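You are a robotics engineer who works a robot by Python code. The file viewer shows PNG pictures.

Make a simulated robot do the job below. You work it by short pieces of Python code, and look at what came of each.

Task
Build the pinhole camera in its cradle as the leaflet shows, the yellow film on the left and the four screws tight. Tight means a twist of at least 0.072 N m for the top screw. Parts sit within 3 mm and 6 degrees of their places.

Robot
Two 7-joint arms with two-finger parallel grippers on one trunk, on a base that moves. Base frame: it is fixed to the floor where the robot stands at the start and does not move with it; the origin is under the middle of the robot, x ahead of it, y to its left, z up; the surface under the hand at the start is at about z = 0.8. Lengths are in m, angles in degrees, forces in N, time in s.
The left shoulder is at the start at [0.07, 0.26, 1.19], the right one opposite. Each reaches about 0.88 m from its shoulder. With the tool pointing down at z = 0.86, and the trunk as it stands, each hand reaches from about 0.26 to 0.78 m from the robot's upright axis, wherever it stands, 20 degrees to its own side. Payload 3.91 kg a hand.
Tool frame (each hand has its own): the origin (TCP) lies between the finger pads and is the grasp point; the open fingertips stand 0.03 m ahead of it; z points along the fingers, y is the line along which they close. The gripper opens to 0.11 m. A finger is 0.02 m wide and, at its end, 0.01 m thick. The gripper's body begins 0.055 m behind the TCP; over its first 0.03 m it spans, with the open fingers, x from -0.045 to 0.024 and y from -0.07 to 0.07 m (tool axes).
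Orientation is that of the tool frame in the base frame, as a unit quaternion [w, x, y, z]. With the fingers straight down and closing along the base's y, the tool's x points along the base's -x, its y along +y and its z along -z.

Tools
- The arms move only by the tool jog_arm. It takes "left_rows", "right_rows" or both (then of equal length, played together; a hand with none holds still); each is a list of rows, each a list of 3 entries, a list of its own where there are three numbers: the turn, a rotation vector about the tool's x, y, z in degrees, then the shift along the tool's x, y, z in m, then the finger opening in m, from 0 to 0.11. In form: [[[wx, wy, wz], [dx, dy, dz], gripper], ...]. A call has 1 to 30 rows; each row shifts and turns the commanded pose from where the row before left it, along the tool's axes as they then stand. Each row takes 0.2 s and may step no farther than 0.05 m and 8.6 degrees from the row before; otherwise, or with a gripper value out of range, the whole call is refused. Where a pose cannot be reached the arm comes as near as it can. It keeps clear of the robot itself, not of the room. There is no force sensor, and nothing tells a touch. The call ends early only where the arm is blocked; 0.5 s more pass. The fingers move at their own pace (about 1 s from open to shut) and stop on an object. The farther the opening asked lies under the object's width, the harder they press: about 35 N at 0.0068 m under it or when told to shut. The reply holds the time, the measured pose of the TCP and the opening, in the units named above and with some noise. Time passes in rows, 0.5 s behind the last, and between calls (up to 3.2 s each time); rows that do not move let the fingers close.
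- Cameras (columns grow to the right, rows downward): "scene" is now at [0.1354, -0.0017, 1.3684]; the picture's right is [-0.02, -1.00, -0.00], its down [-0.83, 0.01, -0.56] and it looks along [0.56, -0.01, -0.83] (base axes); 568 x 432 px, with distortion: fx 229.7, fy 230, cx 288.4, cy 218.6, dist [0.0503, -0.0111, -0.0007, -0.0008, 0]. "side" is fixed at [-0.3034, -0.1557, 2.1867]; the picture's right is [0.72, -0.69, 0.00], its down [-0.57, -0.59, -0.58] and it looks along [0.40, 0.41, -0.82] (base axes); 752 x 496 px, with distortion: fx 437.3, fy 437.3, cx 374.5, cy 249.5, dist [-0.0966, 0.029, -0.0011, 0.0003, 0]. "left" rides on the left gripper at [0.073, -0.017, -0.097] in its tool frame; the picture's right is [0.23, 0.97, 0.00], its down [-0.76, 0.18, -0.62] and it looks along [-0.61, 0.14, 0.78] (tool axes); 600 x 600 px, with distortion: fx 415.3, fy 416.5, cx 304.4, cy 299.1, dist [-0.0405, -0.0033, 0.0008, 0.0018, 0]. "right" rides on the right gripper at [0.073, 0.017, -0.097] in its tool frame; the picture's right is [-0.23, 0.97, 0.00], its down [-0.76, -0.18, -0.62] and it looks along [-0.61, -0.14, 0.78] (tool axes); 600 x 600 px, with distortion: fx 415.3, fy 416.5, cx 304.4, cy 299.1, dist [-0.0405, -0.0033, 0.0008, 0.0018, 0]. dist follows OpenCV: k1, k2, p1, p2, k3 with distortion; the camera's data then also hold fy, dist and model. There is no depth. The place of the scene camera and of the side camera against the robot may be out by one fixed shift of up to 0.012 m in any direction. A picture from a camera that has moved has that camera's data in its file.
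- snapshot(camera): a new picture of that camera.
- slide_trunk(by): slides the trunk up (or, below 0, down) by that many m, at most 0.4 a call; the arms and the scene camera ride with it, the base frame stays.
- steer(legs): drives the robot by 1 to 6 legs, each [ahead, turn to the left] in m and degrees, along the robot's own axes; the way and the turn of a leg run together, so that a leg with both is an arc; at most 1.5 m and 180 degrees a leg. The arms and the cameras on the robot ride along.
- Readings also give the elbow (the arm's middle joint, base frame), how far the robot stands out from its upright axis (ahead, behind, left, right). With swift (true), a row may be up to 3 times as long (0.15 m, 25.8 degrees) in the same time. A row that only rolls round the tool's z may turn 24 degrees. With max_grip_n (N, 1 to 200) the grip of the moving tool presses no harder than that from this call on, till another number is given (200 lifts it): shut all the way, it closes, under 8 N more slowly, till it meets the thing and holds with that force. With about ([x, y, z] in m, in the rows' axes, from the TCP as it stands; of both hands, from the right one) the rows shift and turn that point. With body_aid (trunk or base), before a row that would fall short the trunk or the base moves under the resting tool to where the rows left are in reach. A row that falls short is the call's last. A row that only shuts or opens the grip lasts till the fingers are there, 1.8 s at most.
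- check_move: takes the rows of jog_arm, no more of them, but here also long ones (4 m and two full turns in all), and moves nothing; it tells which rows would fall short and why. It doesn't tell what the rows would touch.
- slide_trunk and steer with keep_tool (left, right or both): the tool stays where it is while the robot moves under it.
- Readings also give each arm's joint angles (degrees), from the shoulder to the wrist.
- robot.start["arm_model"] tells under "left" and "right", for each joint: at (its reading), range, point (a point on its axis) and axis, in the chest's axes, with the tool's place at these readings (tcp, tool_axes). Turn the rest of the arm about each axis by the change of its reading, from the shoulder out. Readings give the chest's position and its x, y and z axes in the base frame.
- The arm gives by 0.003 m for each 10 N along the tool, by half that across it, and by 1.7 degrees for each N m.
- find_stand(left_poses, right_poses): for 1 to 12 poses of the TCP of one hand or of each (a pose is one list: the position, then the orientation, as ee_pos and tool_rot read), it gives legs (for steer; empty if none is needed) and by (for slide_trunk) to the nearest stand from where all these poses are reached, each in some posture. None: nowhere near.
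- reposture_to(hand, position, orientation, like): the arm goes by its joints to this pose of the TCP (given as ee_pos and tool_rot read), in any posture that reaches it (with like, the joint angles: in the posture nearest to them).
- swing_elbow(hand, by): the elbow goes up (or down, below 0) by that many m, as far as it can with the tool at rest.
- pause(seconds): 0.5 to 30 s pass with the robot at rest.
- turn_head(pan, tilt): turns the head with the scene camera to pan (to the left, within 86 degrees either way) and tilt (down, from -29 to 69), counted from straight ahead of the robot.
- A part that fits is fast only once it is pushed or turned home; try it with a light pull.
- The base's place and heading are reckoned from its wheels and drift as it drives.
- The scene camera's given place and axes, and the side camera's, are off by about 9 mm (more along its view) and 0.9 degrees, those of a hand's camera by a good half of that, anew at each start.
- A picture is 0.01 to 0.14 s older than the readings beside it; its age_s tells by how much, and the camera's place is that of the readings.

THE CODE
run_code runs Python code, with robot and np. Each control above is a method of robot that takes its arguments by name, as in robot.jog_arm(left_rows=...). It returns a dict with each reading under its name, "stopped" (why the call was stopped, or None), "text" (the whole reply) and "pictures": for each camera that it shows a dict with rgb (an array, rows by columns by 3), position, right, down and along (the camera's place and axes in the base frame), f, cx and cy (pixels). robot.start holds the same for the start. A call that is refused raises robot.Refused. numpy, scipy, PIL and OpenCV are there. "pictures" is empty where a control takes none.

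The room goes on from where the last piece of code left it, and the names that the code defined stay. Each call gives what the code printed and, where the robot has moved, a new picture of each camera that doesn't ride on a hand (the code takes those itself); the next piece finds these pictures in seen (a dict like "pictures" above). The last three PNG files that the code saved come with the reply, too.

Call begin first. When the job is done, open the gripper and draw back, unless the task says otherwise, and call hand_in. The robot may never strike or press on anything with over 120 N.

Request:
begin()

```text
The code runs in /workdir/runs/start0.
time: 0.0
left_ee_pos: [0.5366, 0.1028, 1.1265]
left_tool_rot: [-0.001, 0.0, 1.0, 0.0]
left_opening: 0.1099
left_joint angles: [122.7, 10.8, -105.2, 86.7, -83.6, 32.4, 163.5]
left_elbow: [0.3902, 0.301, 1.386]
right_ee_pos: [0.4189, -0.3299, 1.0733]
right_tool_rot: [-0.001, 0.0, 1.0, 0.0]
right_opening: 0.1101
right_joint angles: [127.8, 50.1, -110.3, 126.7, -83.6, 24.6, 163.7]
right_elbow: [0.2842, -0.5312, 1.3447]
trunk travel left (down, up): [-0.7, 0.24]
robot x, y, heading: [-0.0031, 0.0022, 0.1]
stands out: [0.586, 0.284, 0.372, 0.606]
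chest position: [0.0007, 0.0003, 1.1895]
chest axes: [[1.0, 0.0, -0.0002], [0.0, 1.0, 0.0001], [0.0002, -0.0001, 1.0]]
head pan, tilt: [-1.0, 55.8]
at 0 s; pictures: scene, side
```

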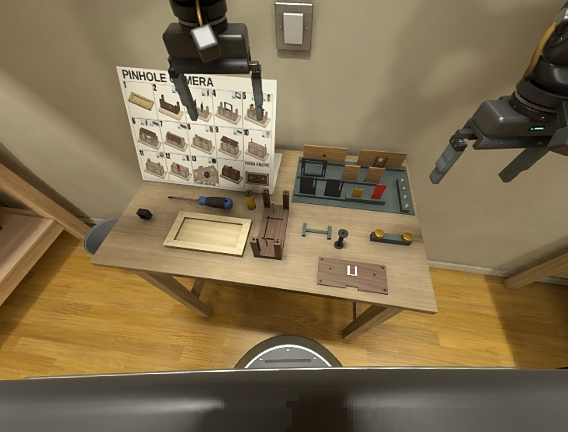

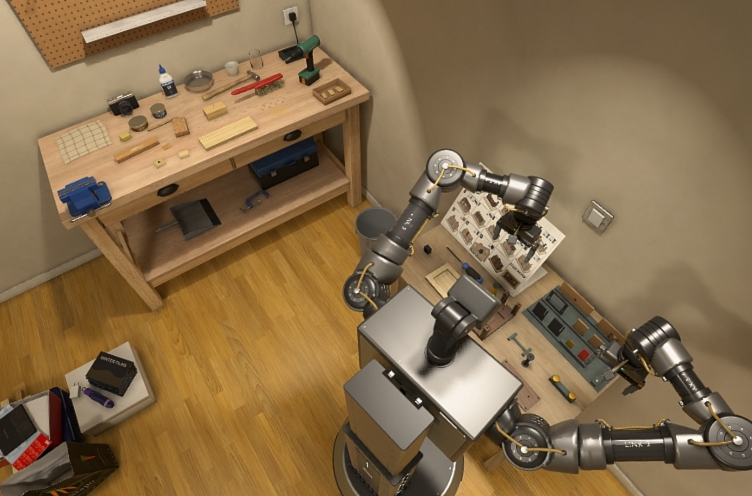

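```python
import numpy as np, cv2
from PIL import Image
print(robot.start.keys())
for k,v in robot.start.items():
    if k not in('pictures','text'): print(k,v)
for c in ['left','right']:
    r=robot.snapshot(camera=c)
    p=r['pictures'][c]
    print({k:v for k,v in p.items() if k!='rgb'})
    Image.fromarray(p['rgb']).save(c+'.png')
p=robot.start['pictures']['scene']
print({k:v for k,v in p.items() if k!='rgb'})
Image.fromarray(p['rgb'][50:330,80:460]).resize((1520,1120),Image.LANCZOS).save('sc.png')
```

```text
dict_keys(['stopped', 'text', 'time', 'left_ee_pos', 'left_tool_rot', 'left_opening', 'left_joint angles', 'left_elbow', 'right_ee_pos', 'right_tool_rot', 'right_opening', 'right_joint angles', 'right_elbow', 'trunk travel left (down, up)', 'robot x, y, heading', 'stands out', 'chest position', 'chest axes', 'head pan, tilt', 'pictures', 'arm_model'])
stopped None
time 0.0
left_ee_pos [0.5366, 0.1028, 1.1265]
left_tool_rot [-0.001, 0.0, 1.0, 0.0]
left_opening 0.1099
left_joint angles [122.7, 10.8, -105.2, 86.7, -83.6, 32.4, 163.5]
left_elbow [0.3902, 0.301, 1.386]
right_ee_pos [0.4189, -0.3299, 1.0733]
right_tool_rot [-0.001, 0.0, 1.0, 0.0]
right_opening 0.1101
right_joint angles [127.8, 50.1, -110.3, 126.7, -83.6, 24.6, 163.7]
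right_elbow [0.2842, -0.5312, 1.3447]
trunk travel left (down, up) [-0.7, 0.24]
robot x, y, heading [-0.0031, 0.0022, 0.1]
stands out [0.586, 0.284, 0.372, 0.606]
chest position [0.0007, 0.0003, 1.1895]
chest axes [[1.0, 0.0, -0.0002], [0.0, 1.0, 0.0001], [0.0002, -0.0001, 1.0]]
head pan, tilt [-1.0, 55.8]
arm_model {'left': {'at': [122.67, 10.75, -105.21, 86.72, -83.65, 32.45, 163.45], 'range': [[-66.0, 170.0], [-23.0, 147.0], [-147.0, 147.0], [2.0, 144.0], [-84.0, 84.0], [-115.0, 115.0], [-172.0, 172.0]], 'point': [[0.0698, 0.1879, 0.0001], [0.0698, 0.2603, 0.0001], [0.1637, 0.2815, 0.0603], [0.3918, 0.3015, 0.1969], [0.4958, 0.0918, 0.192], [0.5357, 0.1036, 0.1266], [0.5357, 0.1036, 0.0716]], 'axis': [[0.0, -1.0, 0.0001], [-0.54, 0.0001, 0.8417], [-0.8269, -0.1866, -0.5305], [0.4798, 0.2577, -0.8387], [-0.8088, -0.2405, -0.5367], [-0.2848, 0.9586, -0.0003], [-0.0003, 0.0002, 1.0]], 'slides': [False, False, False, False, False, False, False], 'tcp': [0.5357, 0.1036, -0.0634], 'tool_axes': [[-1.0, 0.0, -0.0003], [0.0, 1.0, -0.0002], [0.0003, -0.0002, -1.0]]}, 'right': {'at': [127.85, 50.06, -110.28, 126.7, -83.65, 24.59, 163.74], 'range': [[-66.0, 170.0], [-23.0, 147.0], [-147.0, 147.0], [2.0, 144.0], [-84.0, 84.0], [-115.0, 115.0], [-172.0, 172.0]], 'point': [[0.0698, -0.1876, 0.0001], [0.0698, -0.26, 0.0001], [0.1273, -0.347, 0.0449], [0.2858, -0.5314, 0.1544], [0.3878, -0.321, 0.1439], [0.4188, -0.3301, 0.0734], [0.4188, -0.3301, 0.0184]], 'axis': [[0.0, -1.0, 0.0001], [0.6137, -0.0001, -0.7895], [0.5068, -0.7667, 0.3941], [-0.3658, 0.2227, 0.9037], [0.8729, -0.2549, 0.4161], [0.2805, 0.9598, -0.0005], [-0.0002, -0.0005, -1.0]], 'slides': [False, False, False, False, False, False, False], 'tcp': [0.4187, -0.3302, -0.1166], 'tool_axes': [[-1.0, 0.0005, 0.0002], [0.0005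, 1.0, -0.0005], [-0.0002, -0.0005, -1.0]]}}
{'position': array([0.4632, 0.0858, 1.2235]), 'right': array([-0.2265,  0.974 , -0.0011]), 'down': array([0.7616, 0.1779, 0.6231]), 'along': array([ 0.6071,  0.1402, -0.7821]), 'f': 415.3, 'cx': 304.4, 'cy': 299.1, 'fy': 416.5, 'dist': array([-0.0405, -0.0033,  0.0008,  0.0018,  0.    ]), 'model': 'radial', 'age_s': 0.049}
{'position': array([ 0.3462, -0.313 ,  1.1694]), 'right': array([ 2.268e-01,  9.739e-01, -6.000e-04]), 'down': array([ 0.7621, -0.177 ,  0.6228]), 'along': array([ 0.6064, -0.1417, -0.7824]), 'f': 415.3, 'cx': 304.4, 'cy': 299.1, 'fy': 416.5, 'dist': array([-0.0405, -0.0033,  0.0008,  0.0018,  0.    ]), 'model': 'radial', 'age_s': 0.032}
{'position': array([ 0.1354, -0.0017,  1.3684]), 'right': array([-1.790e-02, -9.998e-01, -1.000e-04]), 'down': array([-0.827 ,  0.0149, -0.562 ]), 'along': array([ 0.5619, -0.01  , -0.8271]), 'f': 229.7, 'cx': 288.4, 'cy': 218.6, 'fy': 230.0, 'dist': array([ 0.0503, -0.0111, -0.0007, -0.0008,  0.    ]), 'model': 'radial', 'age_s': 0.038}
at 0 s; pictures: left.png, right.png, sc.png
```

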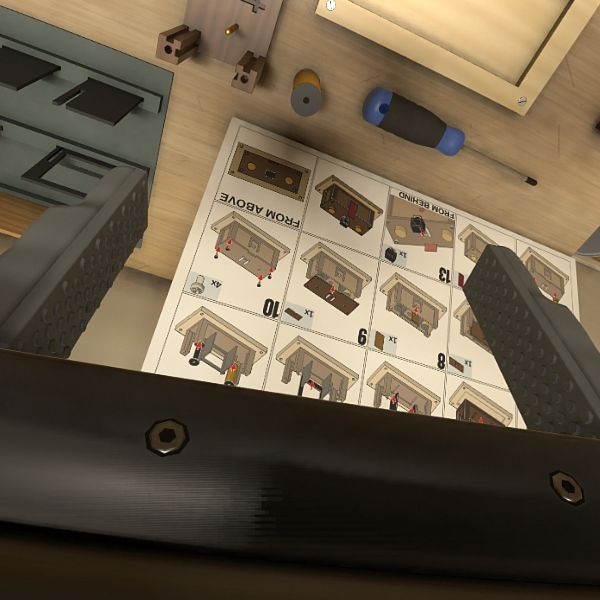

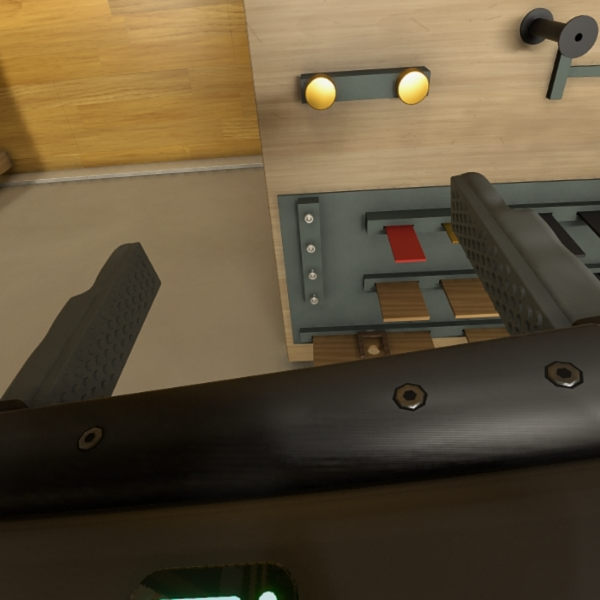

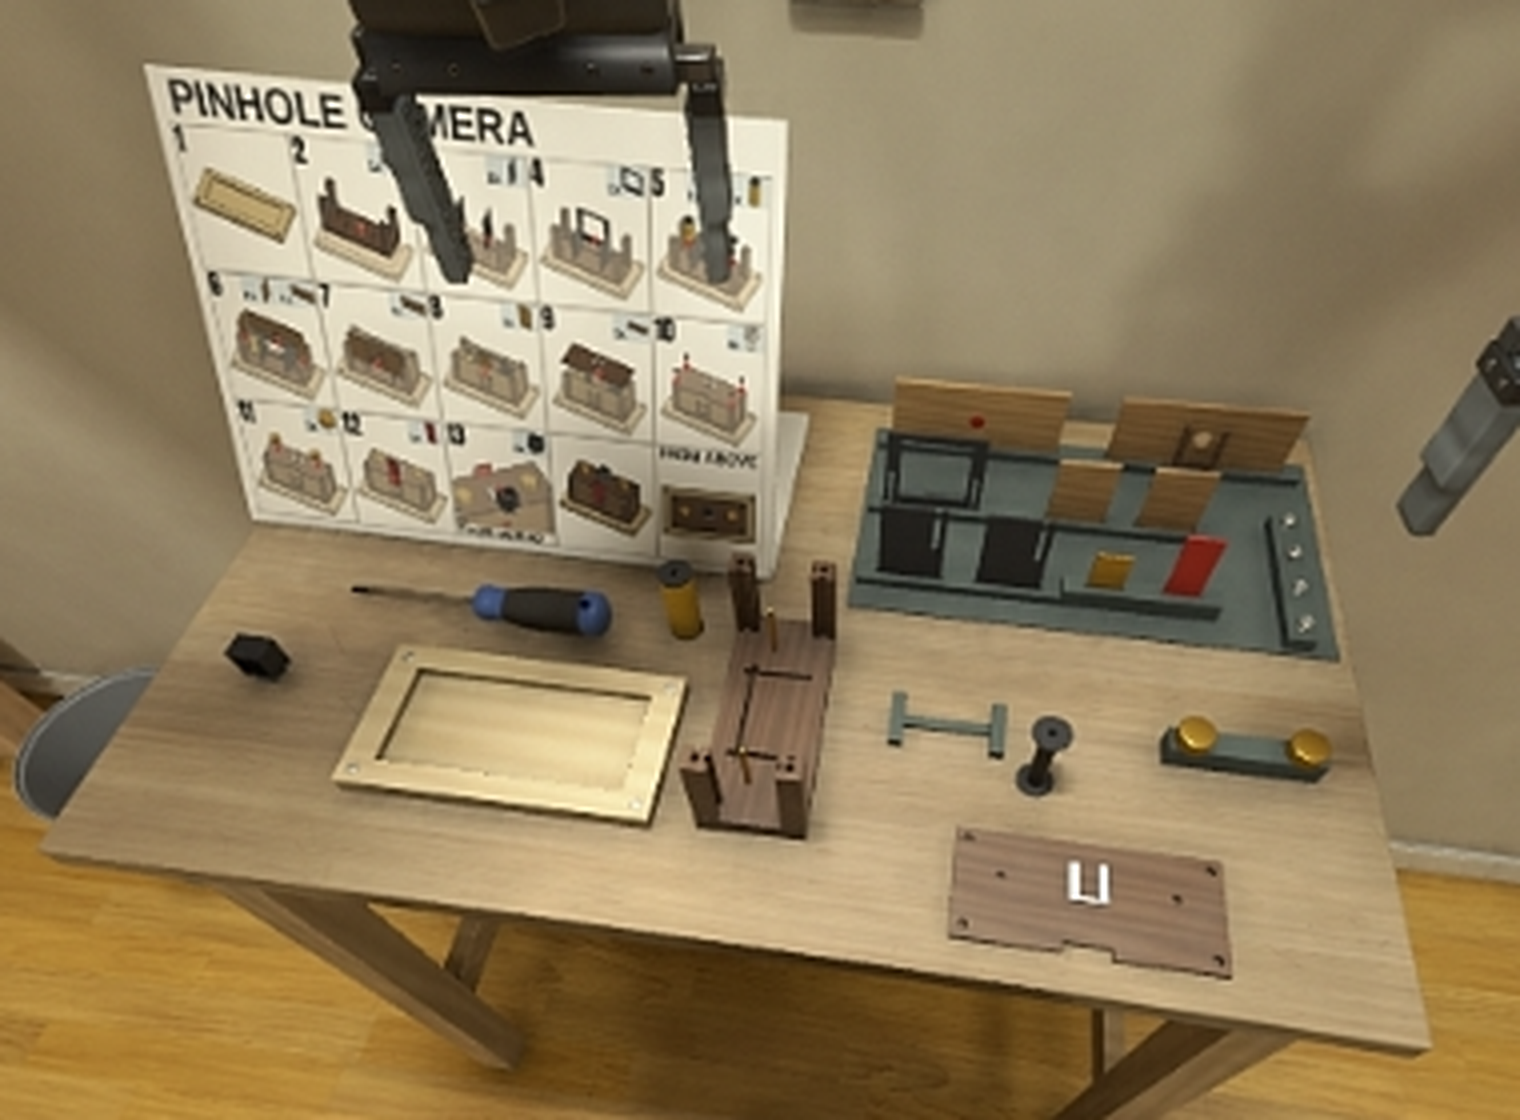

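```python
from scipy.spatial.transform import Rotation as Rot
import time, pickle
def q2R(q): return Rot.from_quat([q[1],q[2],q[3],q[0]]).as_matrix()
def R2q(R):
    x,y,z,w=Rot.from_matrix(R).as_quat(); return [float(w),float(x),float(y),float(z)]
def Kof(p): return np.array([[p['f'],0,p['cx']],[0,p.get('fy',p['f']),p['cy']],[0,0,1.]])
def Rcam(p):
    R=np.array([p['right'],p['down'],p['along']],float).T
    u,s,vt=np.linalg.svd(R); return u@vt
def ray(p,uv):
    n=cv2.undistortPointsIter(np.array([[uv]],float),Kof(p),np.array(p['dist'],float),None,None,(3,50,1e-9))[0,0]
    d=Rcam(p)@np.array([n[0],n[1],1.]); return d/np.linalg.norm(d)
def onz(p,uv,z):
    d=ray(p,uv); o=np.array(p['position']); return o+d*(z-o[2])/d[2]
def proj(p,X):
    X=np.atleast_2d(np.array(X,float)); Xc=(X-np.array(p['position']))@Rcam(p)
    uv,_=cv2.projectPoints(Xc,np.zeros(3),np.zeros(3),Kof(p),np.array(p['dist'],float)); return uv[:,0]
def tri(obs):
    A=np.zeros((3,3));b=np.zeros(3)
    for p,uv in obs:
        d=ray(p,uv);M=np.eye(3)-np.outer(d,d);A+=M;b+=M@np.array(p['position'])
    X=np.linalg.solve(A,b)
    return X,[np.round(proj(p,X)[0]-np.array(uv),1) for p,uv in obs]
sc=robot.start['pictures']['scene']
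def S(u,v): return (u/4+80,v/4+50)
np.set_printoptions(precision=4,suppress=True,linewidth=150)
for n,uv in dict(leafBL=(252,520),leafBR=(770,580),tabFL=(45,850),tabFR=(1430,1045),tabBR=(1310,430),crFL=(335,785),crFR=(650,822),crBR=(688,678),crBL=(400,648),baseFL=(697,828),baseFR=(806,835),baseBR=(835,640),lidFL=(948,937),lidFR=(1232,975),lidBR=(1224,860),trayFL=(850,603),trayFR=(1338,657),vf=(260,668),sdtip=(355,592),sdend=(610,620),film=(686,630),spool=(1035,783)).items():
    print(n,onz(sc,S(*uv),0.8))
pl=robot.snapshot(camera='left')['pictures']['left']
print(tri([(sc,S(770,580)),(pl,(232,118))]))
print(tri([(sc,S(355,592)),(pl,(536,183))]))
print(tri([(sc,S(676,572)),(pl,(307,100))]))
for uv in [(147,65),(788,122)]:
    print(ray(sc,S(*uv)))
```

```text
leafBL [0.6838 0.4684 0.8   ]
leafBR [0.614  0.0409 0.8   ]
tabFL [0.3938 0.5012 0.8   ]
tabFR [ 0.2571 -0.348   0.8   ]
tabBR [ 0.778  -0.4403  0.8   ]
crFL [0.4364 0.333  0.8   ]
crFR [0.4039 0.117  0.8   ]
crBR [0.5202 0.0999 0.8   ]
crBL [0.5513 0.3178 0.8   ]
baseFL [0.3989 0.0852 0.8   ]
baseFR [0.3924 0.0122 0.8   ]
baseBR [ 0.5534 -0.0102  0.8   ]
lidFL [ 0.3223 -0.0765  0.8   ]
lidFR [ 0.2972 -0.2461  0.8   ]
lidBR [ 0.3707 -0.2606  0.8   ]
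trayFL [ 0.5893 -0.0227  0.8   ]
trayFR [ 0.5303 -0.3861  0.8   ]
vf [0.5346 0.4143 0.8   ]
sdtip [0.6062 0.3654 0.8   ]
sdend [0.5756 0.1641 0.8   ]
film [0.565  0.1046 0.8   ]
spool [ 0.4285 -0.1461  0.8   ]
(array([0.5781, 0.0418, 0.8402]), [array([-1.3,  0.5]), array([-4.8,  0.7])])
(array([0.5656, 0.3345, 0.8495]), [array([-0.3, -0.1]), array([-0.9, -0.4])])
(array([0.5346, 0.0995, 0.9024]), [array([-1.6,  0.3]), array([-5.8,  0. ])])
[ 0.7946  0.5042 -0.3384]
[ 0.9042  0.0256 -0.4264]
at 0 s; pictures: none, as the robot has not moved
```

```python
RD=np.array([[-1,0,0],[0,1,0],[0,0,-1.]])
def Rz(a): return Rot.from_euler('z',a,degrees=True).as_matrix()
def Ry(a): return Rot.from_euler('y',a,degrees=True).as_matrix()
def Rx(a): return Rot.from_euler('x',a,degrees=True).as_matrix()
def Rt(yaw=0,pitch=0,roll=0):  # pitch>0: fingers lean ahead
    return Rz(yaw)@Ry(-pitch)@Rx(roll)@RD
ST={'last':robot.start}
CMD={h:[np.array(robot.start[h+'_ee_pos']),q2R(robot.start[h+'_tool_rot']),0.11] for h in('left','right')}
def meas(h,r=None):
    r=r or ST['last']; return np.array(r[h+'_ee_pos']),q2R(r[h+'_tool_rot'])
def mkrows(p0,R0,p1,R1,g,step=0.04,astep=8.0):
    rv=Rot.from_matrix(R0.T@R1).as_rotvec(); ang=np.degrees(np.linalg.norm(rv))
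    n=max(1,int(np.ceil(np.linalg.norm(p1-p0)/step-1e-9)),int(np.ceil(ang/astep-1e-9)))
    rows=[];R=R0.copy()
    for i in range(n):
        d=R.T@((p1-p0)/n)
        rows.append([[float(x) for x in np.degrees(rv/n)],[float(x) for x in d],float(g)])
        R=R@Rot.from_rotvec(rv/n).as_matrix()
    return rows
def err(h,r=None):
    p,R=meas(h,r); return (p-CMD[h][0])*1000, np.degrees(Rot.from_matrix(R@CMD[h][1].T).as_rotvec())
def go(h,p=None,R=None,g=None,step=0.04,astep=8.0,hold=0,v=True,**kw):
    p0,R0,g0=CMD[h]
    p=p0.copy() if p is None else np.array(p,float); R=R0.copy() if R is None else R; g=g0 if g is None else g
    rows=mkrows(p0,R0,p,R,g,step,astep)+[[[0,0,0],[0,0,0],float(g)]]*hold
    for i in range(0,len(rows),30):
        r=robot.jog_arm(**{h+'_rows':rows[i:i+30]},**kw); ST['last']=r
        if r['stopped']:
            print('STOPPED',r['stopped'],r['text']); CMD[h]=[*meas(h),g]; raise RuntimeError('stopped')
    CMD[h]=[p,R,g]
    if v:
        e=err(h); print(h,'at',meas(h)[0],'err mm',np.round(e[0],1),'deg',np.round(e[1],2),'open',r[h+'_opening'])
    return r
def chk(h,p,R,g=None):
    p0,R0,g0=CMD[h]
    rows=mkrows(p0,R0,np.array(p,float),R,g0,0.1,20)
    r=robot.check_move(**{h+'_rows':rows}); print(r['text']); return r
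PICS={}
def snap(c,name=None,save=True,rot=True):
    r=robot.snapshot(camera=c); p=r['pictures'][c]
    if c+'_ee_pos' in r: p['ee']=np.array(r[c+'_ee_pos']);p['eR']=q2R(r[c+'_tool_rot'])
    p['cam']=c
    if name: PICS[name]=p
    if save: Image.fromarray(p['rgb']).save((name or c)+'.png')
    return p
r=robot.snapshot(camera='left'); print(r.keys())
chk('left',[0.46,0.22,1.12],Rt(-8,30))
r=go('left',[0.46,0.22,1.12],Rt(-8,30))
print(r['text']); print(r['pictures'].keys())
snap('left','L1');
```

```text
dict_keys(['stopped', 'text', 'taken', 'pictures'])
left hand would fall short: row 1, 2 (row 1: joint 5, 7 at its end (1 is at the shoulder); short by 0.02 m and 5.0 degrees; the last pose is in reach with the trunk moved by 0.1 m; with body_aid the robot looks for a place from which the rows are in reach)
left at [0.5084 0.15   1.124 ] err mm [ 48.4 -70.    4. ] deg [ 1.43 19.27  4.96] open 0.1099
time: 1.7
left_ee_pos: [0.5084, 0.15, 1.124]
left_tool_rot: [0.093, 0.025, 0.995, -0.006]
left_opening: 0.1099
left_joint angles: [122.5, 22.9, -98.2, 108.2, -83.1, 19.4, 172.4]
left_elbow: [0.3754, 0.3789, 1.3789]
left hand out of reach, approached as far as the arm can: row 2 (row 2: joint 5, 7 at its end (1 is at the shoulder); short by 0.018 m and 4.0 degrees)
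right_ee_pos: [0.4189, -0.3301, 1.0732]
right_tool_rot: [-0.001, 0.0, 1.0, 0.0]
right_opening: 0.1101
right_joint angles: [127.9, 50.1, -110.3, 126.6, -83.7, 24.6, 163.6]
right_elbow: [0.2842, -0.5312, 1.3447]
left joints allow a turn about the tool's z of: [350.0, 0.0]
trunk travel left (down, up): [-0.7, 0.24]
robot x, y, heading: [-0.0031, 0.0022, 0.1]
stands out: [0.543, 0.284, 0.442, 0.606]
chest position: [0.0005, 0.0002, 1.189]
chest axes: [[1.0, 0.0, 0.0001], [0.0, 1.0, 0.0002], [-0.0001, -0.0002, 1.0]]
head pan, tilt: [-1.0, 55.8]
dict_keys([])
at 2 s; pictures: scene, side, L1.png
```

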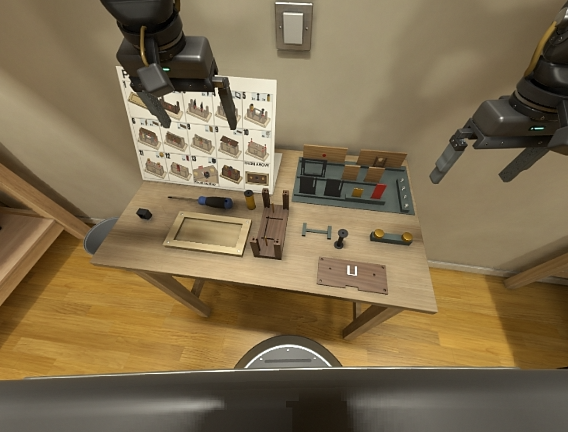

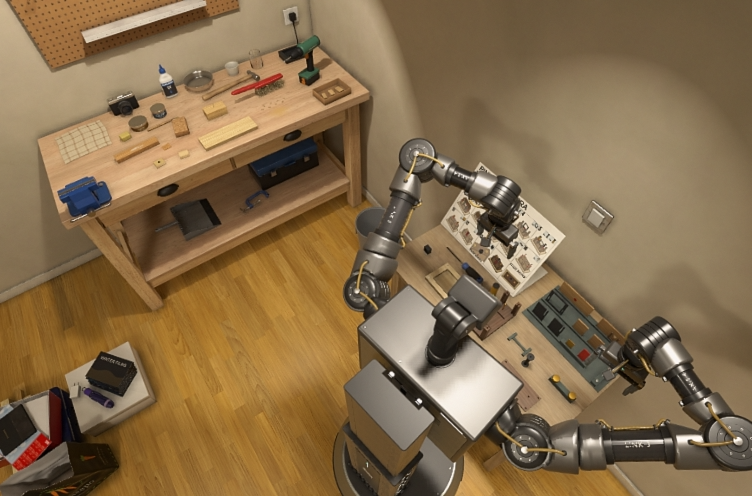

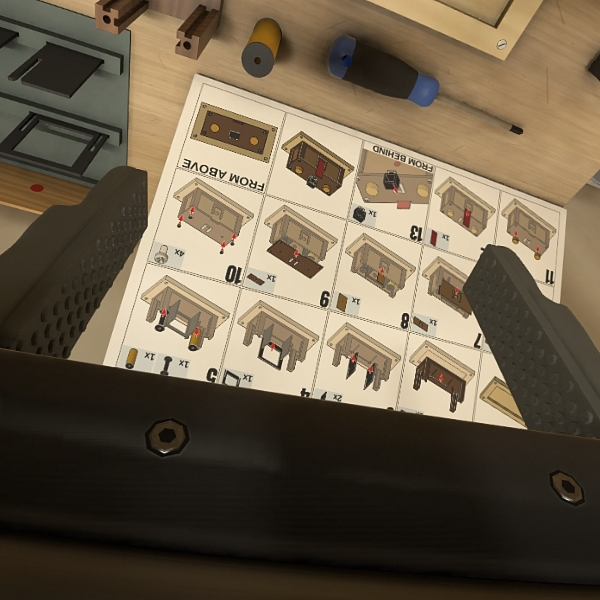

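```python
from scipy.optimize import least_squares
AM=robot.start['arm_model']
def fk(h,q,full=False):
    m=AM[h]; R=np.eye(3); t=np.zeros(3); pts=[]
    for i in range(7):
        a=np.array(m['axis'][i]);a=a/np.linalg.norm(a);pt=np.array(m['point'][i])
        pts.append(R@pt+t)
        Ri=Rot.from_rotvec(a*np.radians(q[i]-m['at'][i])).as_matrix()
        t=R@(pt-Ri@pt)+t; R=R@Ri
    p=R@np.array(m['tcp'])+t; Rr=R@np.array(m['tool_axes']).T
    return (p,Rr,np.array(pts)) if full else (p,Rr)
def chest(r=None):
    r=r or ST['last']; return np.array(r['chest position']),np.array(r['chest axes']).T
c,Rc=chest(); p,R=fk('left',ST['last']['left_joint angles']); print(c+Rc@p,meas('left')[0],R-meas('left')[1])
def ik(h,p,R,q0=None,cz=None,wm=1e-3):
    c,Rc=chest(); c=c.copy()
    if cz is not None: c[2]=cz
    pc=Rc.T@(np.array(p)-c); Rr=Rc.T@R
    rg=np.array(AM[h]['range']); mid=rg.mean(1); half=(rg[:,1]-rg[:,0])/2
    def f(q):
        pp,RR=fk(h,q); return np.r_[(pp-pc)*10,Rot.from_matrix(RR@Rr.T).as_rotvec()*3,wm*10*((q-mid)/half)**3]
    q0=np.clip(np.array(q0 if q0 is not None else ST['last'][h+'_joint angles'],float),rg[:,0]+.1,rg[:,1]-.1)
    s=least_squares(f,q0,bounds=(rg[:,0],rg[:,1]),x_scale=50,max_nfev=60)
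    return s.x,np.linalg.norm(s.fun[:6])
t0=time.time()
for cz in (1.19,1.35):
  for yaw in (0,-90,90,180):
    for P in ([0.45,0.2,0.9],[0.55,0.0,0.9]):
        best=None
        for q7 in (-120,0,120):
          for q5 in (-50,50):
            q,e=ik('left',P,Rt(yaw),[60,40,-60,90,q5,30,q7],cz)
            rg=np.array(AM['left']['range']); mg=np.min(np.minimum(q-rg[:,0],rg[:,1]-q))
            if e<0.01 and (best is None or mg>best[0]): best=(mg,q)
        print(cz,yaw,P,None if best is None else (round(best[0]),np.round(best[1]),fk('left',best[1],True)[2][3]))
print(time.time()-t0)
```

```text
[0.5091 0.1506 1.1239] [0.5084 0.15   1.124 ] [[-0.0003 -0.0001 -0.0015]
 [-0.0002 -0.     -0.0005]
 [ 0.0015 -0.0006 -0.0003]]
1.19 0 [0.45, 0.2, 0.9] None
1.19 0 [0.55, 0.0, 0.9] (3, array([  98.,   -4., -111.,   74.,  -71.,   14.,  169.]), array([0.4427, 0.2026, 0.0413]))
1.19 -90 [0.45, 0.2, 0.9] (21, array([ 106.,   27., -120.,  119.,  -63.,    2.,   89.]), array([0.4107, 0.4067, 0.0805]))
1.19 -90 [0.55, 0.0, 0.9] (17, array([ 101.,   -6., -118.,   76.,  -64.,   18.,   83.]), array([0.4392, 0.1965, 0.0597]))
1.19 90 [0.45, 0.2, 0.9] (21, array([ 106.,   27., -120.,  119.,  -63.,    2.,  -91.]), array([0.4107, 0.4065, 0.0811]))
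1.19 90 [0.55, 0.0, 0.9] (17, array([ 102.,   -6., -119.,   76.,  -63.,   19.,  -97.]), array([0.4385, 0.1952, 0.0631]))
1.19 180 [0.45, 0.2, 0.9] (21, array([ 106.,   27., -120.,  119.,  -63.,    2.,   -1.]), array([0.4107, 0.4066, 0.0808]))
1.19 180 [0.55, 0.0, 0.9] (17, array([ 102.,   -6., -118.,   76.,  -64.,   18.,   -7.]), array([0.4391, 0.1963, 0.0605]))
1.35 0 [0.45, 0.2, 0.9] (8, array([  77.,   28., -110.,  102.,  -66.,  -17.,  164.]), array([ 0.4076,  0.4093, -0.0883]))
1.35 0 [0.55, 0.0, 0.9] (12, array([  74.,   -7., -102.,   52.,  -72.,   -7.,  149.]), array([ 0.4249,  0.183 , -0.1098]))
1.35 -90 [0.45, 0.2, 0.9] (22, array([  80.,   26., -116.,  103.,  -62.,  -15.,   75.]), array([ 0.4137,  0.4032, -0.0736]))
1.35 -90 [0.55, 0.0, 0.9] (15, array([  77.,   -8., -110.,   54.,  -68.,   -1.,   64.]), array([ 0.4283,  0.1801, -0.0955]))
1.35 90 [0.45, 0.2, 0.9] (25, array([  83.,   25., -120.,  103.,  -59.,  -14., -104.]), array([ 0.4191,  0.3962, -0.0598]))
1.35 90 [0.55, 0.0, 0.9] (15, array([  79.,   -8., -115.,   56.,  -64.,    4., -113.]), array([ 0.4303,  0.177 , -0.0847]))
1.35 180 [0.45, 0.2, 0.9] (22, array([  80.,   26., -116.,  103.,  -62.,  -15.,  -15.]), array([ 0.4138,  0.4031, -0.0733]))
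1.35 180 [0.55, 0.0, 0.9] (15, array([  78.,   -8., -113.,   55.,  -66.,    2.,  -24.]), array([ 0.4295,  0.1785, -0.0895]))
12.106424808502197
at 2 s; pictures: none, as the robot has not moved
```

```python
def go(h,p=None,R=None,g=None,step=0.04,astep=8.0,hold=0,v=True,check=True,**kw):
    p0,R0,g0=CMD[h]
    p=p0.copy() if p is None else np.array(p,float); R=R0.copy() if R is None else R; g=g0 if g is None else g
    rows=mkrows(p0,R0,p,R,g,step,astep)+[[[0,0,0],[0,0,0],float(g)]]*hold
    if check and (np.linalg.norm(p-p0)>0.015 or np.linalg.norm(R-R0)>0.05):
        t=robot.check_move(**{h+'_rows':rows[:30]})['text']
        if 'fall short' in t and 'would fall short' in t: print(t); raise RuntimeError('would fall short')
    for i in range(0,len(rows),30):
        r=robot.jog_arm(**{h+'_rows':rows[i:i+30]},**kw); ST['last']=r
        if r['stopped'] or 'out of reach' in r['text']:
            print('STOPPED',r['stopped'],r['text']); CMD[h]=[*meas(h),g]; raise RuntimeError('stopped')
    CMD[h]=[p,R,g]
    if v:
        e=err(h); print(h,'at',meas(h)[0],'err mm',np.round(e[0],1),'deg',np.round(e[1],2),'open',r[h+'_opening'],'q',r[h+'_joint angles'])
    return r
def sync(h): CMD[h]=[*meas(h),CMD[h][2]]
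sync('left')
def snap(c,name=None,save=True):
    r=robot.snapshot(camera=c); p=r['pictures'][c]
    if c in('left','right'): p['ee'],p['eR']=meas(c)
    p['cam']=c
    if name: PICS[name]=p
    if save: Image.fromarray(p['rgb']).save((name or c)+'.png')
    return p
L1=PICS['L1']
BR=tri([(sc,S(770,580)),(pl,(232,118)),(L1,(196,74))]);print(BR)
BL=tri([(sc,S(252,520)),(L1,(566,208))]);print(BL)
print(tri([(sc,S(660,325)),(pl,(276,308)),(L1,(238,273))]))
print(tri([(sc,S(545,318)),(pl,(360,333)),(L1,(329,297))]))
print(robot.check_move(left_rows=[[[0,0,10],[0,0,0],0.11]])['text'])
print(robot.check_move(left_rows=[[[0,0,-10],[0,0,0],0.11]])['text'])
def Rf(yaw=0,pitch=0,roll=0): # camera on far/top side
    return Rz(yaw)@Ry(-pitch)@Rx(roll)@Rz(180)@RD
for P,pi in (([0.55,0.1,1.0],75),([0.58,0.38,1.0],75),([0.53,0.1,0.93],60),([0.57,0.38,0.93],60)):
    print(ik('left',P,Rf(-8,pi),[100,20,-110,100,-60,60,0]))
```

```text
(array([0.5793, 0.0446, 0.8328]), [array([-2.1,  1.8]), array([-0.6,  0.5]), array([-7.6,  4.7])])
(array([0.6051, 0.4011, 0.8816]), [array([-0.1, -0. ]), array([-0.1, -0.1])])
(array([0.6613, 0.1094, 0.9873]), [array([-2.4,  3.9]), array([-0.6,  1.8]), array([-10.3,   9.1])])
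(array([0.6673, 0.1814, 0.9906]), [array([-1.4,  3.2]), array([5.7, 1.7]), array([-12.2,   7.1])])
every row is in reach
left hand would fall short: row 1 (row 1: joint 5, 7 at its end (1 is at the shoulder); short by 0.0 m and 10.0 degrees; another posture of the arm reaches the last pose; with body_aid the robot looks for a place from which the rows are in reach)
(array([ 115.6572,  -15.3884, -147.    ,  125.5803,  -84.    ,  -65.2875,   66.2347]), np.float64(0.29382590456214147))
(array([  40.495 ,   72.6895,  -60.3377,  123.5087,    5.9518,  -39.9821, -105.1142]), np.float64(8.316066624199859e-05))
(array([ 107.882 ,  -14.4653, -145.8674,  126.1569,  -80.5295,  -62.5137,   61.0007]), np.float64(0.0004238076080308386))
(array([ 49.1988,  71.3932, -68.8387, 120.2018, -13.6654, -40.9398, -90.4678]), np.float64(2.966890246723315e-05))
at 2 s; pictures: scene, side
```

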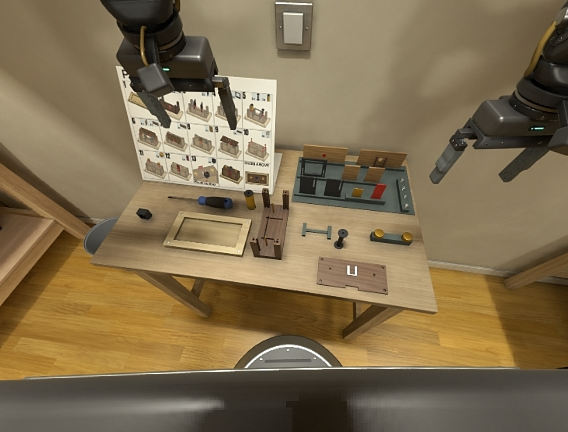

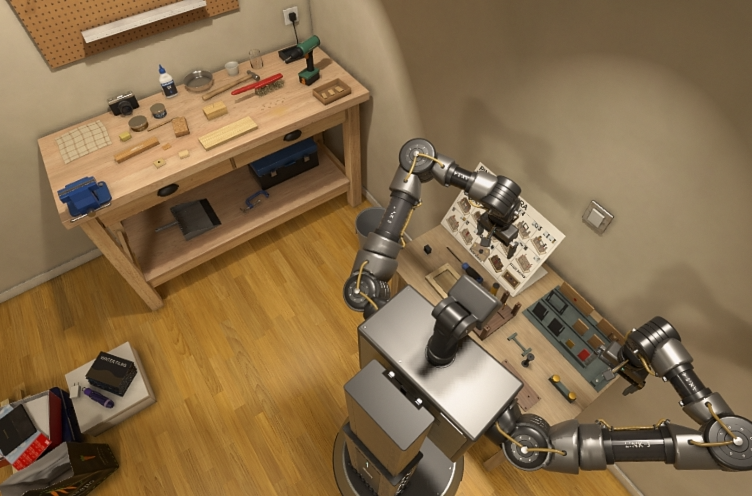

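```python
print({k:v for k,v in L1.items() if k!='rgb'})
for i in range(4):
    r=robot.pause(seconds=0.5); ST['last']=r
    print(r['left_ee_pos'],r['left_tool_rot'],r['left_joint angles'],r['chest position'],r['robot x, y, heading'])
    p=snap('left','L2'); print(p['position'],p['along'],p['right'], p['eR'].T@(p['position']-p['ee']), p['eR'].T@p['along'])
print(np.abs(p['rgb'].astype(int)-L1['rgb']).mean())
print(robot.snapshot(camera='left')['text'], robot.snapshot(camera='left')['taken'])
```

```text
{'position': array([0.4187, 0.1382, 1.206 ]), 'right': array([-0.1743,  0.9835, -0.0499]), 'down': array([0.6414, 0.1519, 0.752 ]), 'along': array([ 0.7471,  0.0991, -0.6573]), 'f': 415.3, 'cx': 304.4, 'cy': 299.1, 'fy': 416.5, 'dist': array([-0.0405, -0.0033,  0.0008,  0.0018,  0.    ]), 'model': 'radial', 'age_s': 0.027, 'cam': 'left'}
[0.5088, 0.1503, 1.1239] [0.093, 0.025, 0.995, -0.006] [122.5, 22.9, -98.2, 108.1, -83.1, 19.4, 172.3] [0.0007, 0.0002, 1.189] [-0.0031, 0.0022, 0.1]
[0.4191 0.1384 1.2058] [ 0.7469  0.0992 -0.6575] [-0.1744  0.9835 -0.0497] [ 0.0723 -0.017  -0.0969] [-0.6062  0.1419  0.7825]
[0.5088, 0.1503, 1.1238] [0.093, 0.025, 0.995, -0.006] [122.5, 22.9, -98.2, 108.2, -83.1, 19.4, 172.3] [0.0007, 0.0002, 1.189] [-0.0031, 0.0022, 0.1]
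[0.4192 0.1385 1.2058] [ 0.7468  0.0991 -0.6576] [-0.1743  0.9835 -0.0497] [ 0.0722 -0.0169 -0.0969] [-0.6061  0.1418  0.7826]
[0.5088, 0.1503, 1.1238] [0.093, 0.025, 0.995, -0.006] [122.5, 22.9, -98.2, 108.2, -83.1, 19.4, 172.3] [0.0007, 0.0003, 1.189] [-0.0031, 0.0022, 0.1]
[0.4192 0.1385 1.2057] [ 0.7468  0.0991 -0.6576] [-0.1743  0.9835 -0.0497] [ 0.0722 -0.0169 -0.0968] [-0.6061  0.1418  0.7826]
[0.5088, 0.1504, 1.1238] [0.093, 0.025, 0.995, -0.006] [122.5, 22.9, -98.2, 108.2, -83.1, 19.4, 172.3] [0.0007, 0.0003, 1.189] [-0.0031, 0.0022, 0.1]
[0.4192 0.1385 1.2058] [ 0.7468  0.0991 -0.6576] [-0.1743  0.9835 -0.0498] [ 0.0721 -0.017  -0.0969] [-0.6061  0.1418  0.7826]
5.078965740740741
taken
at 4 s; pictures: scene, side, L2.png
```

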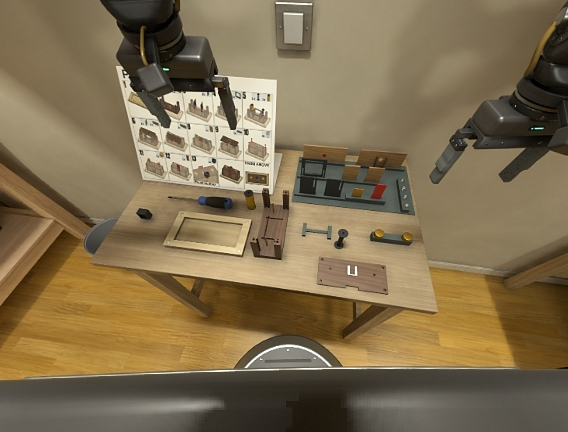

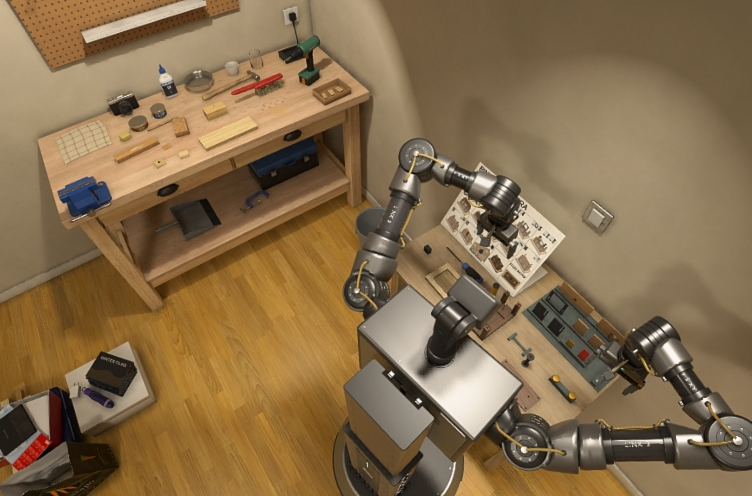

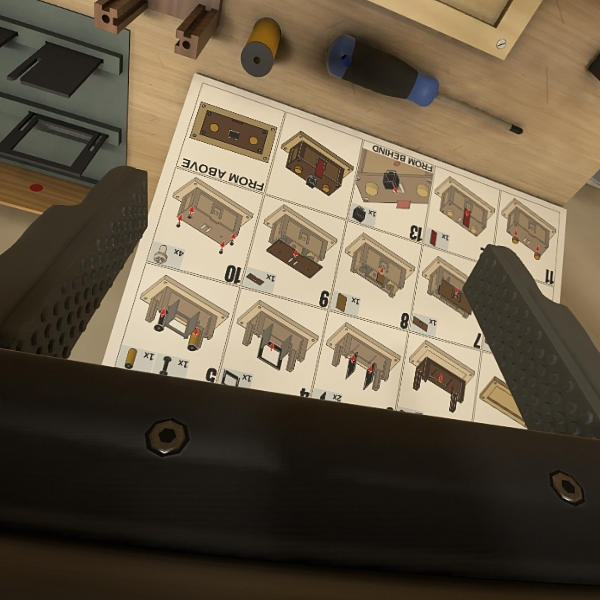

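```python
def skew(a): return np.array([[0,-a[2],a[1]],[a[2],0,-a[0]],[-a[1],a[0],0]])
AMP={}
for h in AM:
    m=AM[h]; ax=np.array(m['axis']);ax/=np.linalg.norm(ax,axis=1)[:,None]
    AMP[h]=dict(ax=ax,K=[skew(a) for a in ax],K2=[skew(a)@skew(a) for a in ax],pt=np.array(m['point']),at=np.array(m['at']),tcp=np.array(m['tcp']),T=np.array(m['tool_axes']).T,rg=np.array(m['range']))
I3=np.eye(3)
def fkj(h,q):
    m=AMP[h];R=I3;t=np.zeros(3);P=np.zeros((7,3));A=np.zeros((7,3));d=np.radians(q-m['at'])
    for i in range(7):
        P[i]=R@m['pt'][i]+t;A[i]=R@m['ax'][i]
        Ri=I3+np.sin(d[i])*m['K'][i]+(1-np.cos(d[i]))*m['K2'][i]
        R=R@Ri; t=P[i]-R@m['pt'][i]
    p=R@m['tcp']+t
    return p,R@m['T'],np.vstack([np.cross(A,p-P).T,A.T]),P
def logR(R): return cv2.Rodrigues(R)[0].ravel()
def ik(h,p,R,q0=None,cz=None,it=60,base=None):
    c,Rc=chest(); c=c.copy()
    if base is not None: c[:2]=base[:2]; Rc=Rz(base[2])
    if cz is not None: c[2]=cz
    pc=Rc.T@(np.array(p)-c); Rr=Rc.T@R
    rg=AMP[h]['rg']; mid=rg.mean(1); half=(rg[:,1]-rg[:,0])/2
    q=np.array(q0 if q0 is not None else ST['last'][h+'_joint angles'],float)
    for k in range(it):
        pp,RR,J,P=fkj(h,q); e=np.r_[pc-pp,logR(Rr@RR.T)*0.3]; J=J.copy();J[3:]*=0.3
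        Ji=J.T@np.linalg.inv(J@J.T+1e-4*np.eye(6))
        dq=Ji@e
        if k<it-8: dq+=(np.eye(7)-Ji@J)@(-0.3*((q-mid)/half)**5*90/half)
        m=np.abs(dq).max()
        if m>0.35:dq*=0.35/m
        q=np.clip(q+np.degrees(dq),rg[:,0],rg[:,1])
    pp,RR,J,P=fkj(h,q); e=np.r_[pc-pp,logR(Rr@RR.T)*0.3]
    return np.round(q),round(float(np.linalg.norm(e)),4),round(float(np.min(np.minimum(q-rg[:,0],rg[:,1]-q)))),np.round(c+Rc@P[3],3)
for P in ([0.55,0.1,1.02],[0.53,0.1,0.93],[0.58,0.36,1.02],[0.56,0.36,0.93]):
  for yaw,pi in ((-30,60),(-30,75),(-15,55),(-10,70)):
    print(P,yaw,pi,ik('left',P,Rf(yaw,pi),[100,20,-110,100,-60,0,0]))
print()
for h,P in (('right',[0.45,0.2,0.9]),('right',[0.45,0.29,0.9]),('right',[0.65,-0.33,0.9]),('right',[0.33,-0.16,0.86]),('left',[0.62,-0.25,0.9]),('left',[0.33,-0.16,0.86])):
  for cz in (1.19,1.3): print(h,P,cz,ik(h,P,Rf(),[100,20,-110,100,-60,0,0],cz))
```

```text
[0.55, 0.1, 1.02] -30 60 (array([ 88.,  37., -90., 130., -49., -52., -49.]), 0.0, 14, array([0.389, 0.466, 1.176]))
[0.55, 0.1, 1.02] -30 75 (array([  59.,   43.,  -77.,  131.,   -0.,  -58., -109.]), 0.0, 13, array([0.329, 0.495, 1.04 ]))
[0.55, 0.1, 1.02] -15 55 (array([ 114.,   16., -120.,  129.,  -63.,  -50.,    6.]), 0.0, 15, array([0.417, 0.336, 1.325]))
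[0.55, 0.1, 1.02] -10 70 (array([ 119.,  -20., -147.,  131.,  -84.,  -64.,   75.]), 0.0295, 0, array([0.389, 0.117, 1.337]))
[0.53, 0.1, 0.93] -30 60 (array([ 61.,  41., -82., 127., -23., -59., -87.]), 0.0, 17, array([0.34 , 0.485, 1.043]))
[0.53, 0.1, 0.93] -30 75 (array([  46.,   41.,  -86.,  126.,   31.,  -49., -137.]), 0.0, 18, array([0.292, 0.484, 0.977]))
[0.53, 0.1, 0.93] -15 55 (array([ 100.,   13., -123.,  127.,  -66.,  -65.,    8.]), 0.0, 17, array([0.442, 0.32 , 1.237]))
[0.53, 0.1, 0.93] -10 70 (array([ 104.,  -23., -147.,  126.,  -84.,  -61.,  107.]), 0.2201, 0, array([0.408, 0.097, 1.246]))
[0.58, 0.36, 1.02] -30 60 (array([ 76.,  75., -80., 117., -28., -12., -89.]), 0.0, 27, array([0.194, 0.619, 1.163]))
[0.58, 0.36, 1.02] -30 75 (array([  63.,   78.,  -80.,  117.,   -1.,  -10., -100.]), 0.0, 27, array([0.172, 0.623, 1.143]))
[0.58, 0.36, 1.02] -15 55 (array([ 82.,  71., -82., 122., -42., -30., -69.]), 0.0, 22, array([0.223, 0.608, 1.172]))
[0.58, 0.36, 1.02] -10 70 (array([ 66.,  74., -80., 126.,  -9., -42., -90.]), 0.0, 18, array([0.196, 0.615, 1.139]))
[0.56, 0.36, 0.93] -30 60 (array([  60.,   75.,  -81.,  115.,  -12.,  -14., -100.]), 0.0, 29, array([0.184, 0.618, 1.129]))
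[0.56, 0.36, 0.93] -30 75 (array([  48.,   74.,  -82.,  113.,   14.,   -8., -111.]), 0.0, 31, array([0.171, 0.617, 1.105]))
[0.56, 0.36, 0.93] -15 55 (array([ 63.,  72., -81., 121., -22., -35., -85.]), 0.0, 23, array([0.204, 0.61 , 1.126]))
[0.56, 0.36, 0.93] -10 70 (array([  48.,   71.,  -82.,  122.,   18.,  -39., -110.]), 0.0, 22, array([0.187, 0.608, 1.09 ]))

right [0.45, 0.2, 0.9] 1.19 (array([ 100.,  -23., -114.,   58.,  -69.,   22.,    4.]), 0.1131, 0, array([ 0.405, -0.086,  1.234]))
right [0.45, 0.2, 0.9] 1.3 (array([  80.,  -23., -113.,   43.,  -72.,    7.,   -9.]), 0.1455, 0, array([ 0.4  , -0.086,  1.229]))
right [0.45, 0.29, 0.9] 1.19 (array([ 102.,  -23., -128.,   46.,  -58.,   37.,   11.]), 0.2715, 0, array([ 0.406, -0.089,  1.243]))
right [0.45, 0.29, 0.9] 1.3 (array([ 76., -23., -99.,  28., -79.,  -7., -18.]), 0.2713, 0, array([ 0.396, -0.084,  1.215]))
right [0.65, -0.33, 0.9] 1.19 (array([ 100.,   24., -125.,   60.,  -67.,   23.,  -52.]), 0.0, 17, array([ 0.425, -0.39 ,  1.233]))
right [0.65, -0.33, 0.9] 1.3 (array([  84.,   21., -116.,   47.,  -65.,   15.,  -60.]), 0.0, 19, array([ 0.43 , -0.371,  1.251]))
right [0.33, -0.16, 0.86] 1.19 (array([ 100.,   15., -123.,  139.,  -61.,  -15.,   27.]), 0.0, 5, array([ 0.44 , -0.333,  1.24 ]))
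right [0.33, -0.16, 0.86] 1.3 (array([  81.,   18., -123.,  125.,  -64.,  -27.,   13.]), 0.0, 19, array([ 0.431, -0.35 ,  1.224]))
left [0.62, -0.25, 0.9] 1.19 (array([  94.,  -23., -147.,   22.,   -1.,   67.,   41.]), 0.2235, 0, array([0.413, 0.097, 1.188]))
left [0.62, -0.25, 0.9] 1.3 (array([  85.,  -21., -147.,   22.,   -1.,   58.,   41.]), 0.2595, 0, array([0.413, 0.108, 1.242]))
left [0.33, -0.16, 0.86] 1.19 (array([  94.,  -23., -108.,   88.,  -71.,    4.,   27.]), 0.0507, 0, array([0.407, 0.086, 1.202]))
left [0.33, -0.16, 0.86] 1.3 (array([  72.,  -23., -110.,   74.,  -75.,  -12.,   12.]), 0.049, 0, array([0.388, 0.086, 1.187]))
at 4 s; pictures: none, as the robot has not moved
```

```python
go('left',[0.5,0.17,1.125],Rt(-60,5))
go('left',[0.49,0.2,1.12],Rt(-150,0))
snap('left','L3',save=False)
go('left',[0.48,0.22,1.08],Rf(-15,15))
snap('left','L4',save=False)
go('left',[0.52,0.25,1.0],Rf(-22,62))
snap('left','L5');
```

```text
left at [0.5006 0.1693 1.1265] err mm [ 0.6 -0.7  1.5] deg [-0.03 -0.01 -0.06] open 0.1099 q [130.1, 24.6, -112.4, 106.8, -69.9, 31.5, 112.1]
left at [0.4913 0.1971 1.1209] err mm [ 1.3 -2.9  0.9] deg [-0.16 -0.28 -0.2 ] open 0.1099 q [136.7, 23.0, -124.3, 108.8, -63.5, 35.6, 21.1]
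left at [0.479  0.2179 1.0795] err mm [-1.  -2.1 -0.5] deg [-0.08 -0.07 -0.32] open 0.1099 q [136.3, 31.8, -125.4, 125.9, -56.6, 11.9, -15.1]
left at [0.5202 0.247  1.002 ] err mm [ 0.2 -3.   2. ] deg [ 0.23 -0.11  0.09] open 0.1099 q [93.9, 63.3, -113.2, 137.3, -13.1, -50.1, -76.8]
at 13 s; pictures: scene, side, L5.png
```

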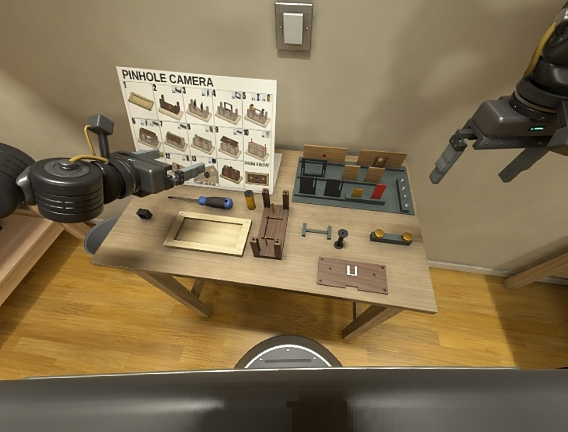

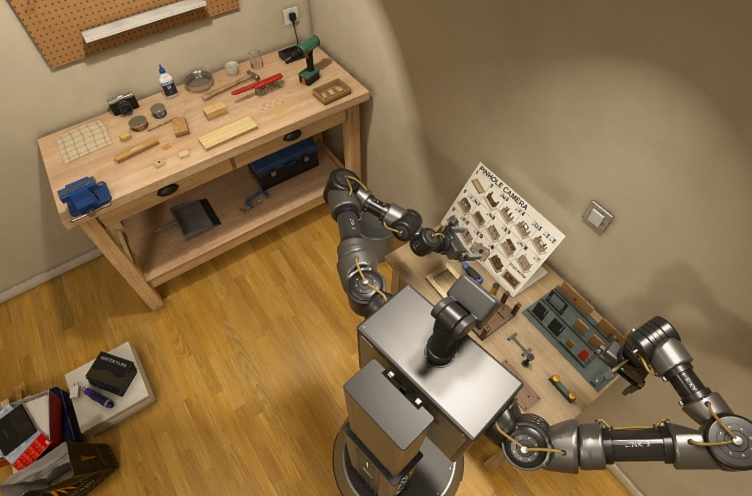

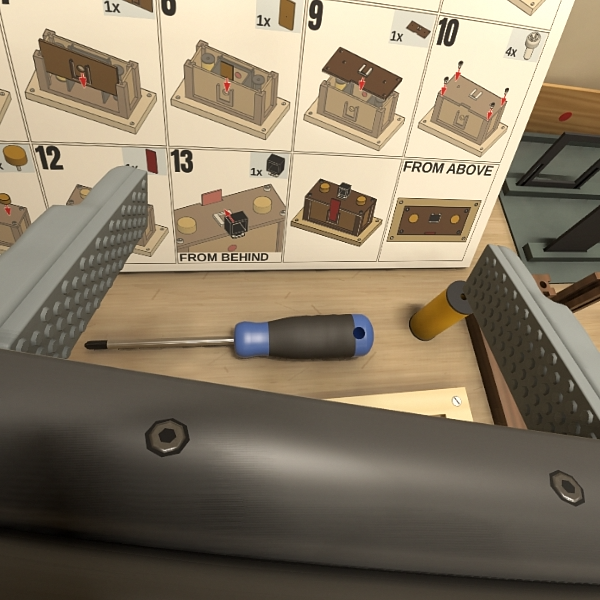

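```python
r=robot.pause(seconds=1); ST['last']=r; print(err('left'))
L2=PICS['L2'];L5=PICS['L5']
pts=[]
for a,b,c in (((196,74),(471,271),(232,118)),((266,196),(403,155),(302,222)),((238,273),(433,9),(276,308)),((347,220),(292,150),None),((424,241),(167,147),None),((516,130),(88,345),(535,182))):
    o=[(L2,a),(L5,b)]+([(pl,c)] if c else [])
    X=tri(o);print(X);pts.append(X[0])
P=np.array(pts[:5]);c0=P.mean(0);n=np.linalg.svd(P-c0)[2][2];n*=-np.sign(n[0]);print(c0,n)
```

```text
(array([ 0.3, -2.9,  1.8]), array([ 0.0974, -0.0866, -0.1265]))
(array([0.5773, 0.0475, 0.8312]), [array([-4.3,  2. ]), array([-1.3,  0.6]), array([ 3.1, -1.5])])
(array([0.6331, 0.1254, 0.9093]), [array([-3.1,  0.3]), array([2.2, 9.6]), array([2.9, 7.5])])
(array([0.6778, 0.1151, 0.9715]), [array([-1.4,  9.6]), array([ 4. , 23.7]), array([3.6, 5.7])])
(array([0.6447, 0.2018, 0.9126]), [array([-0.2,  4.4]), array([1.3, 6.3])])
(array([0.6504, 0.2753, 0.9165]), [array([-0.1,  4.8]), array([2.7, 7.7])])
(array([0.5718, 0.3468, 0.8291]), [array([-0.8,  4.7]), array([1.3, 7.6]), array([-1.3,  0.8])])
[0.6367 0.153  0.9082] [-0.825   0.0578  0.5621]
at 14 s; pictures: scene, side
```

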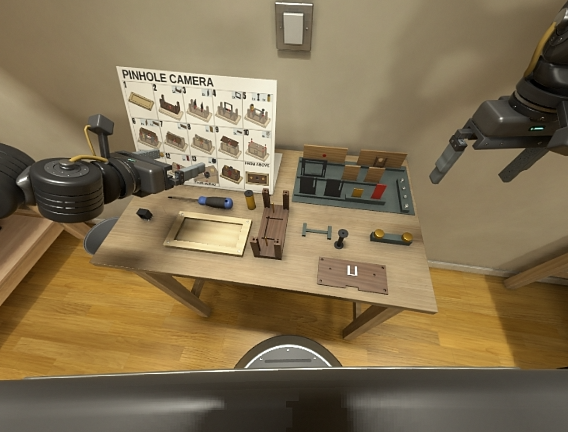

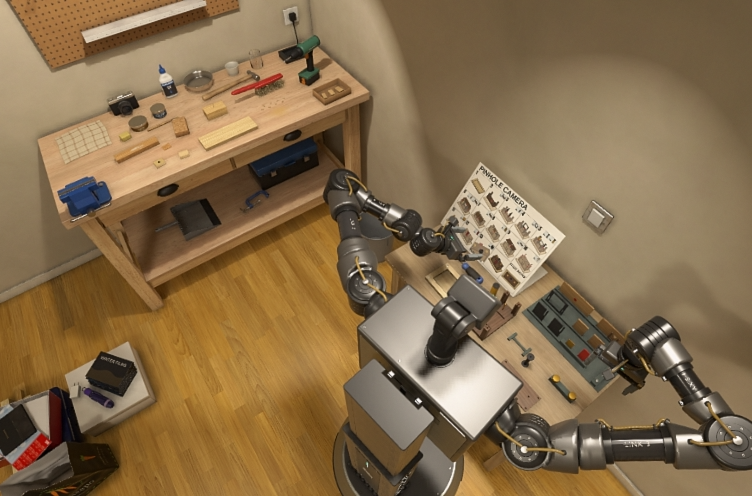

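```python
views=[([0.56,0.34,1.02],Rf(-12,72)),([0.60,0.36,1.09],Rf(-12,78)),([0.59,0.22,1.09],Rf(-28,78)),([0.54,0.16,1.03],Rf(-32,72))]
for i,(P,R) in enumerate(views):
    go('left',P,R,hold=1); snap('left','L%d'%(6+i))
```

```text
left at [0.5624 0.3385 1.0235] err mm [ 2.4 -1.5  3.5] deg [ 0.05  0.08 -0.17] open 0.1099 q [84.3, 73.4, -107.4, 129.8, 6.7, -44.2, -94.6]
left at [0.6009 0.3614 1.0917] err mm [0.9 1.4 1.7] deg [-0.09 -0.07 -0.48] open 0.1099 q [92.0, 74.3, -103.8, 124.4, -0.3, -37.6, -88.5]
left at [0.5892 0.2176 1.0899] err mm [-0.8 -2.4 -0.1] deg [-0.04  0.14 -0.04] open 0.1099 q [90.5, 60.5, -103.9, 127.7, 1.8, -39.0, -90.4]
left at [0.5393 0.1571 1.0292] err mm [-0.7 -2.9 -0.8] deg [-0.32 -0.12 -0.22] open 0.1099 q [82.0, 54.1, -104.6, 133.6, 5.6, -48.2, -97.1]
at 19 s; pictures: scene, side, L7.png, L8.png, L9.png
```

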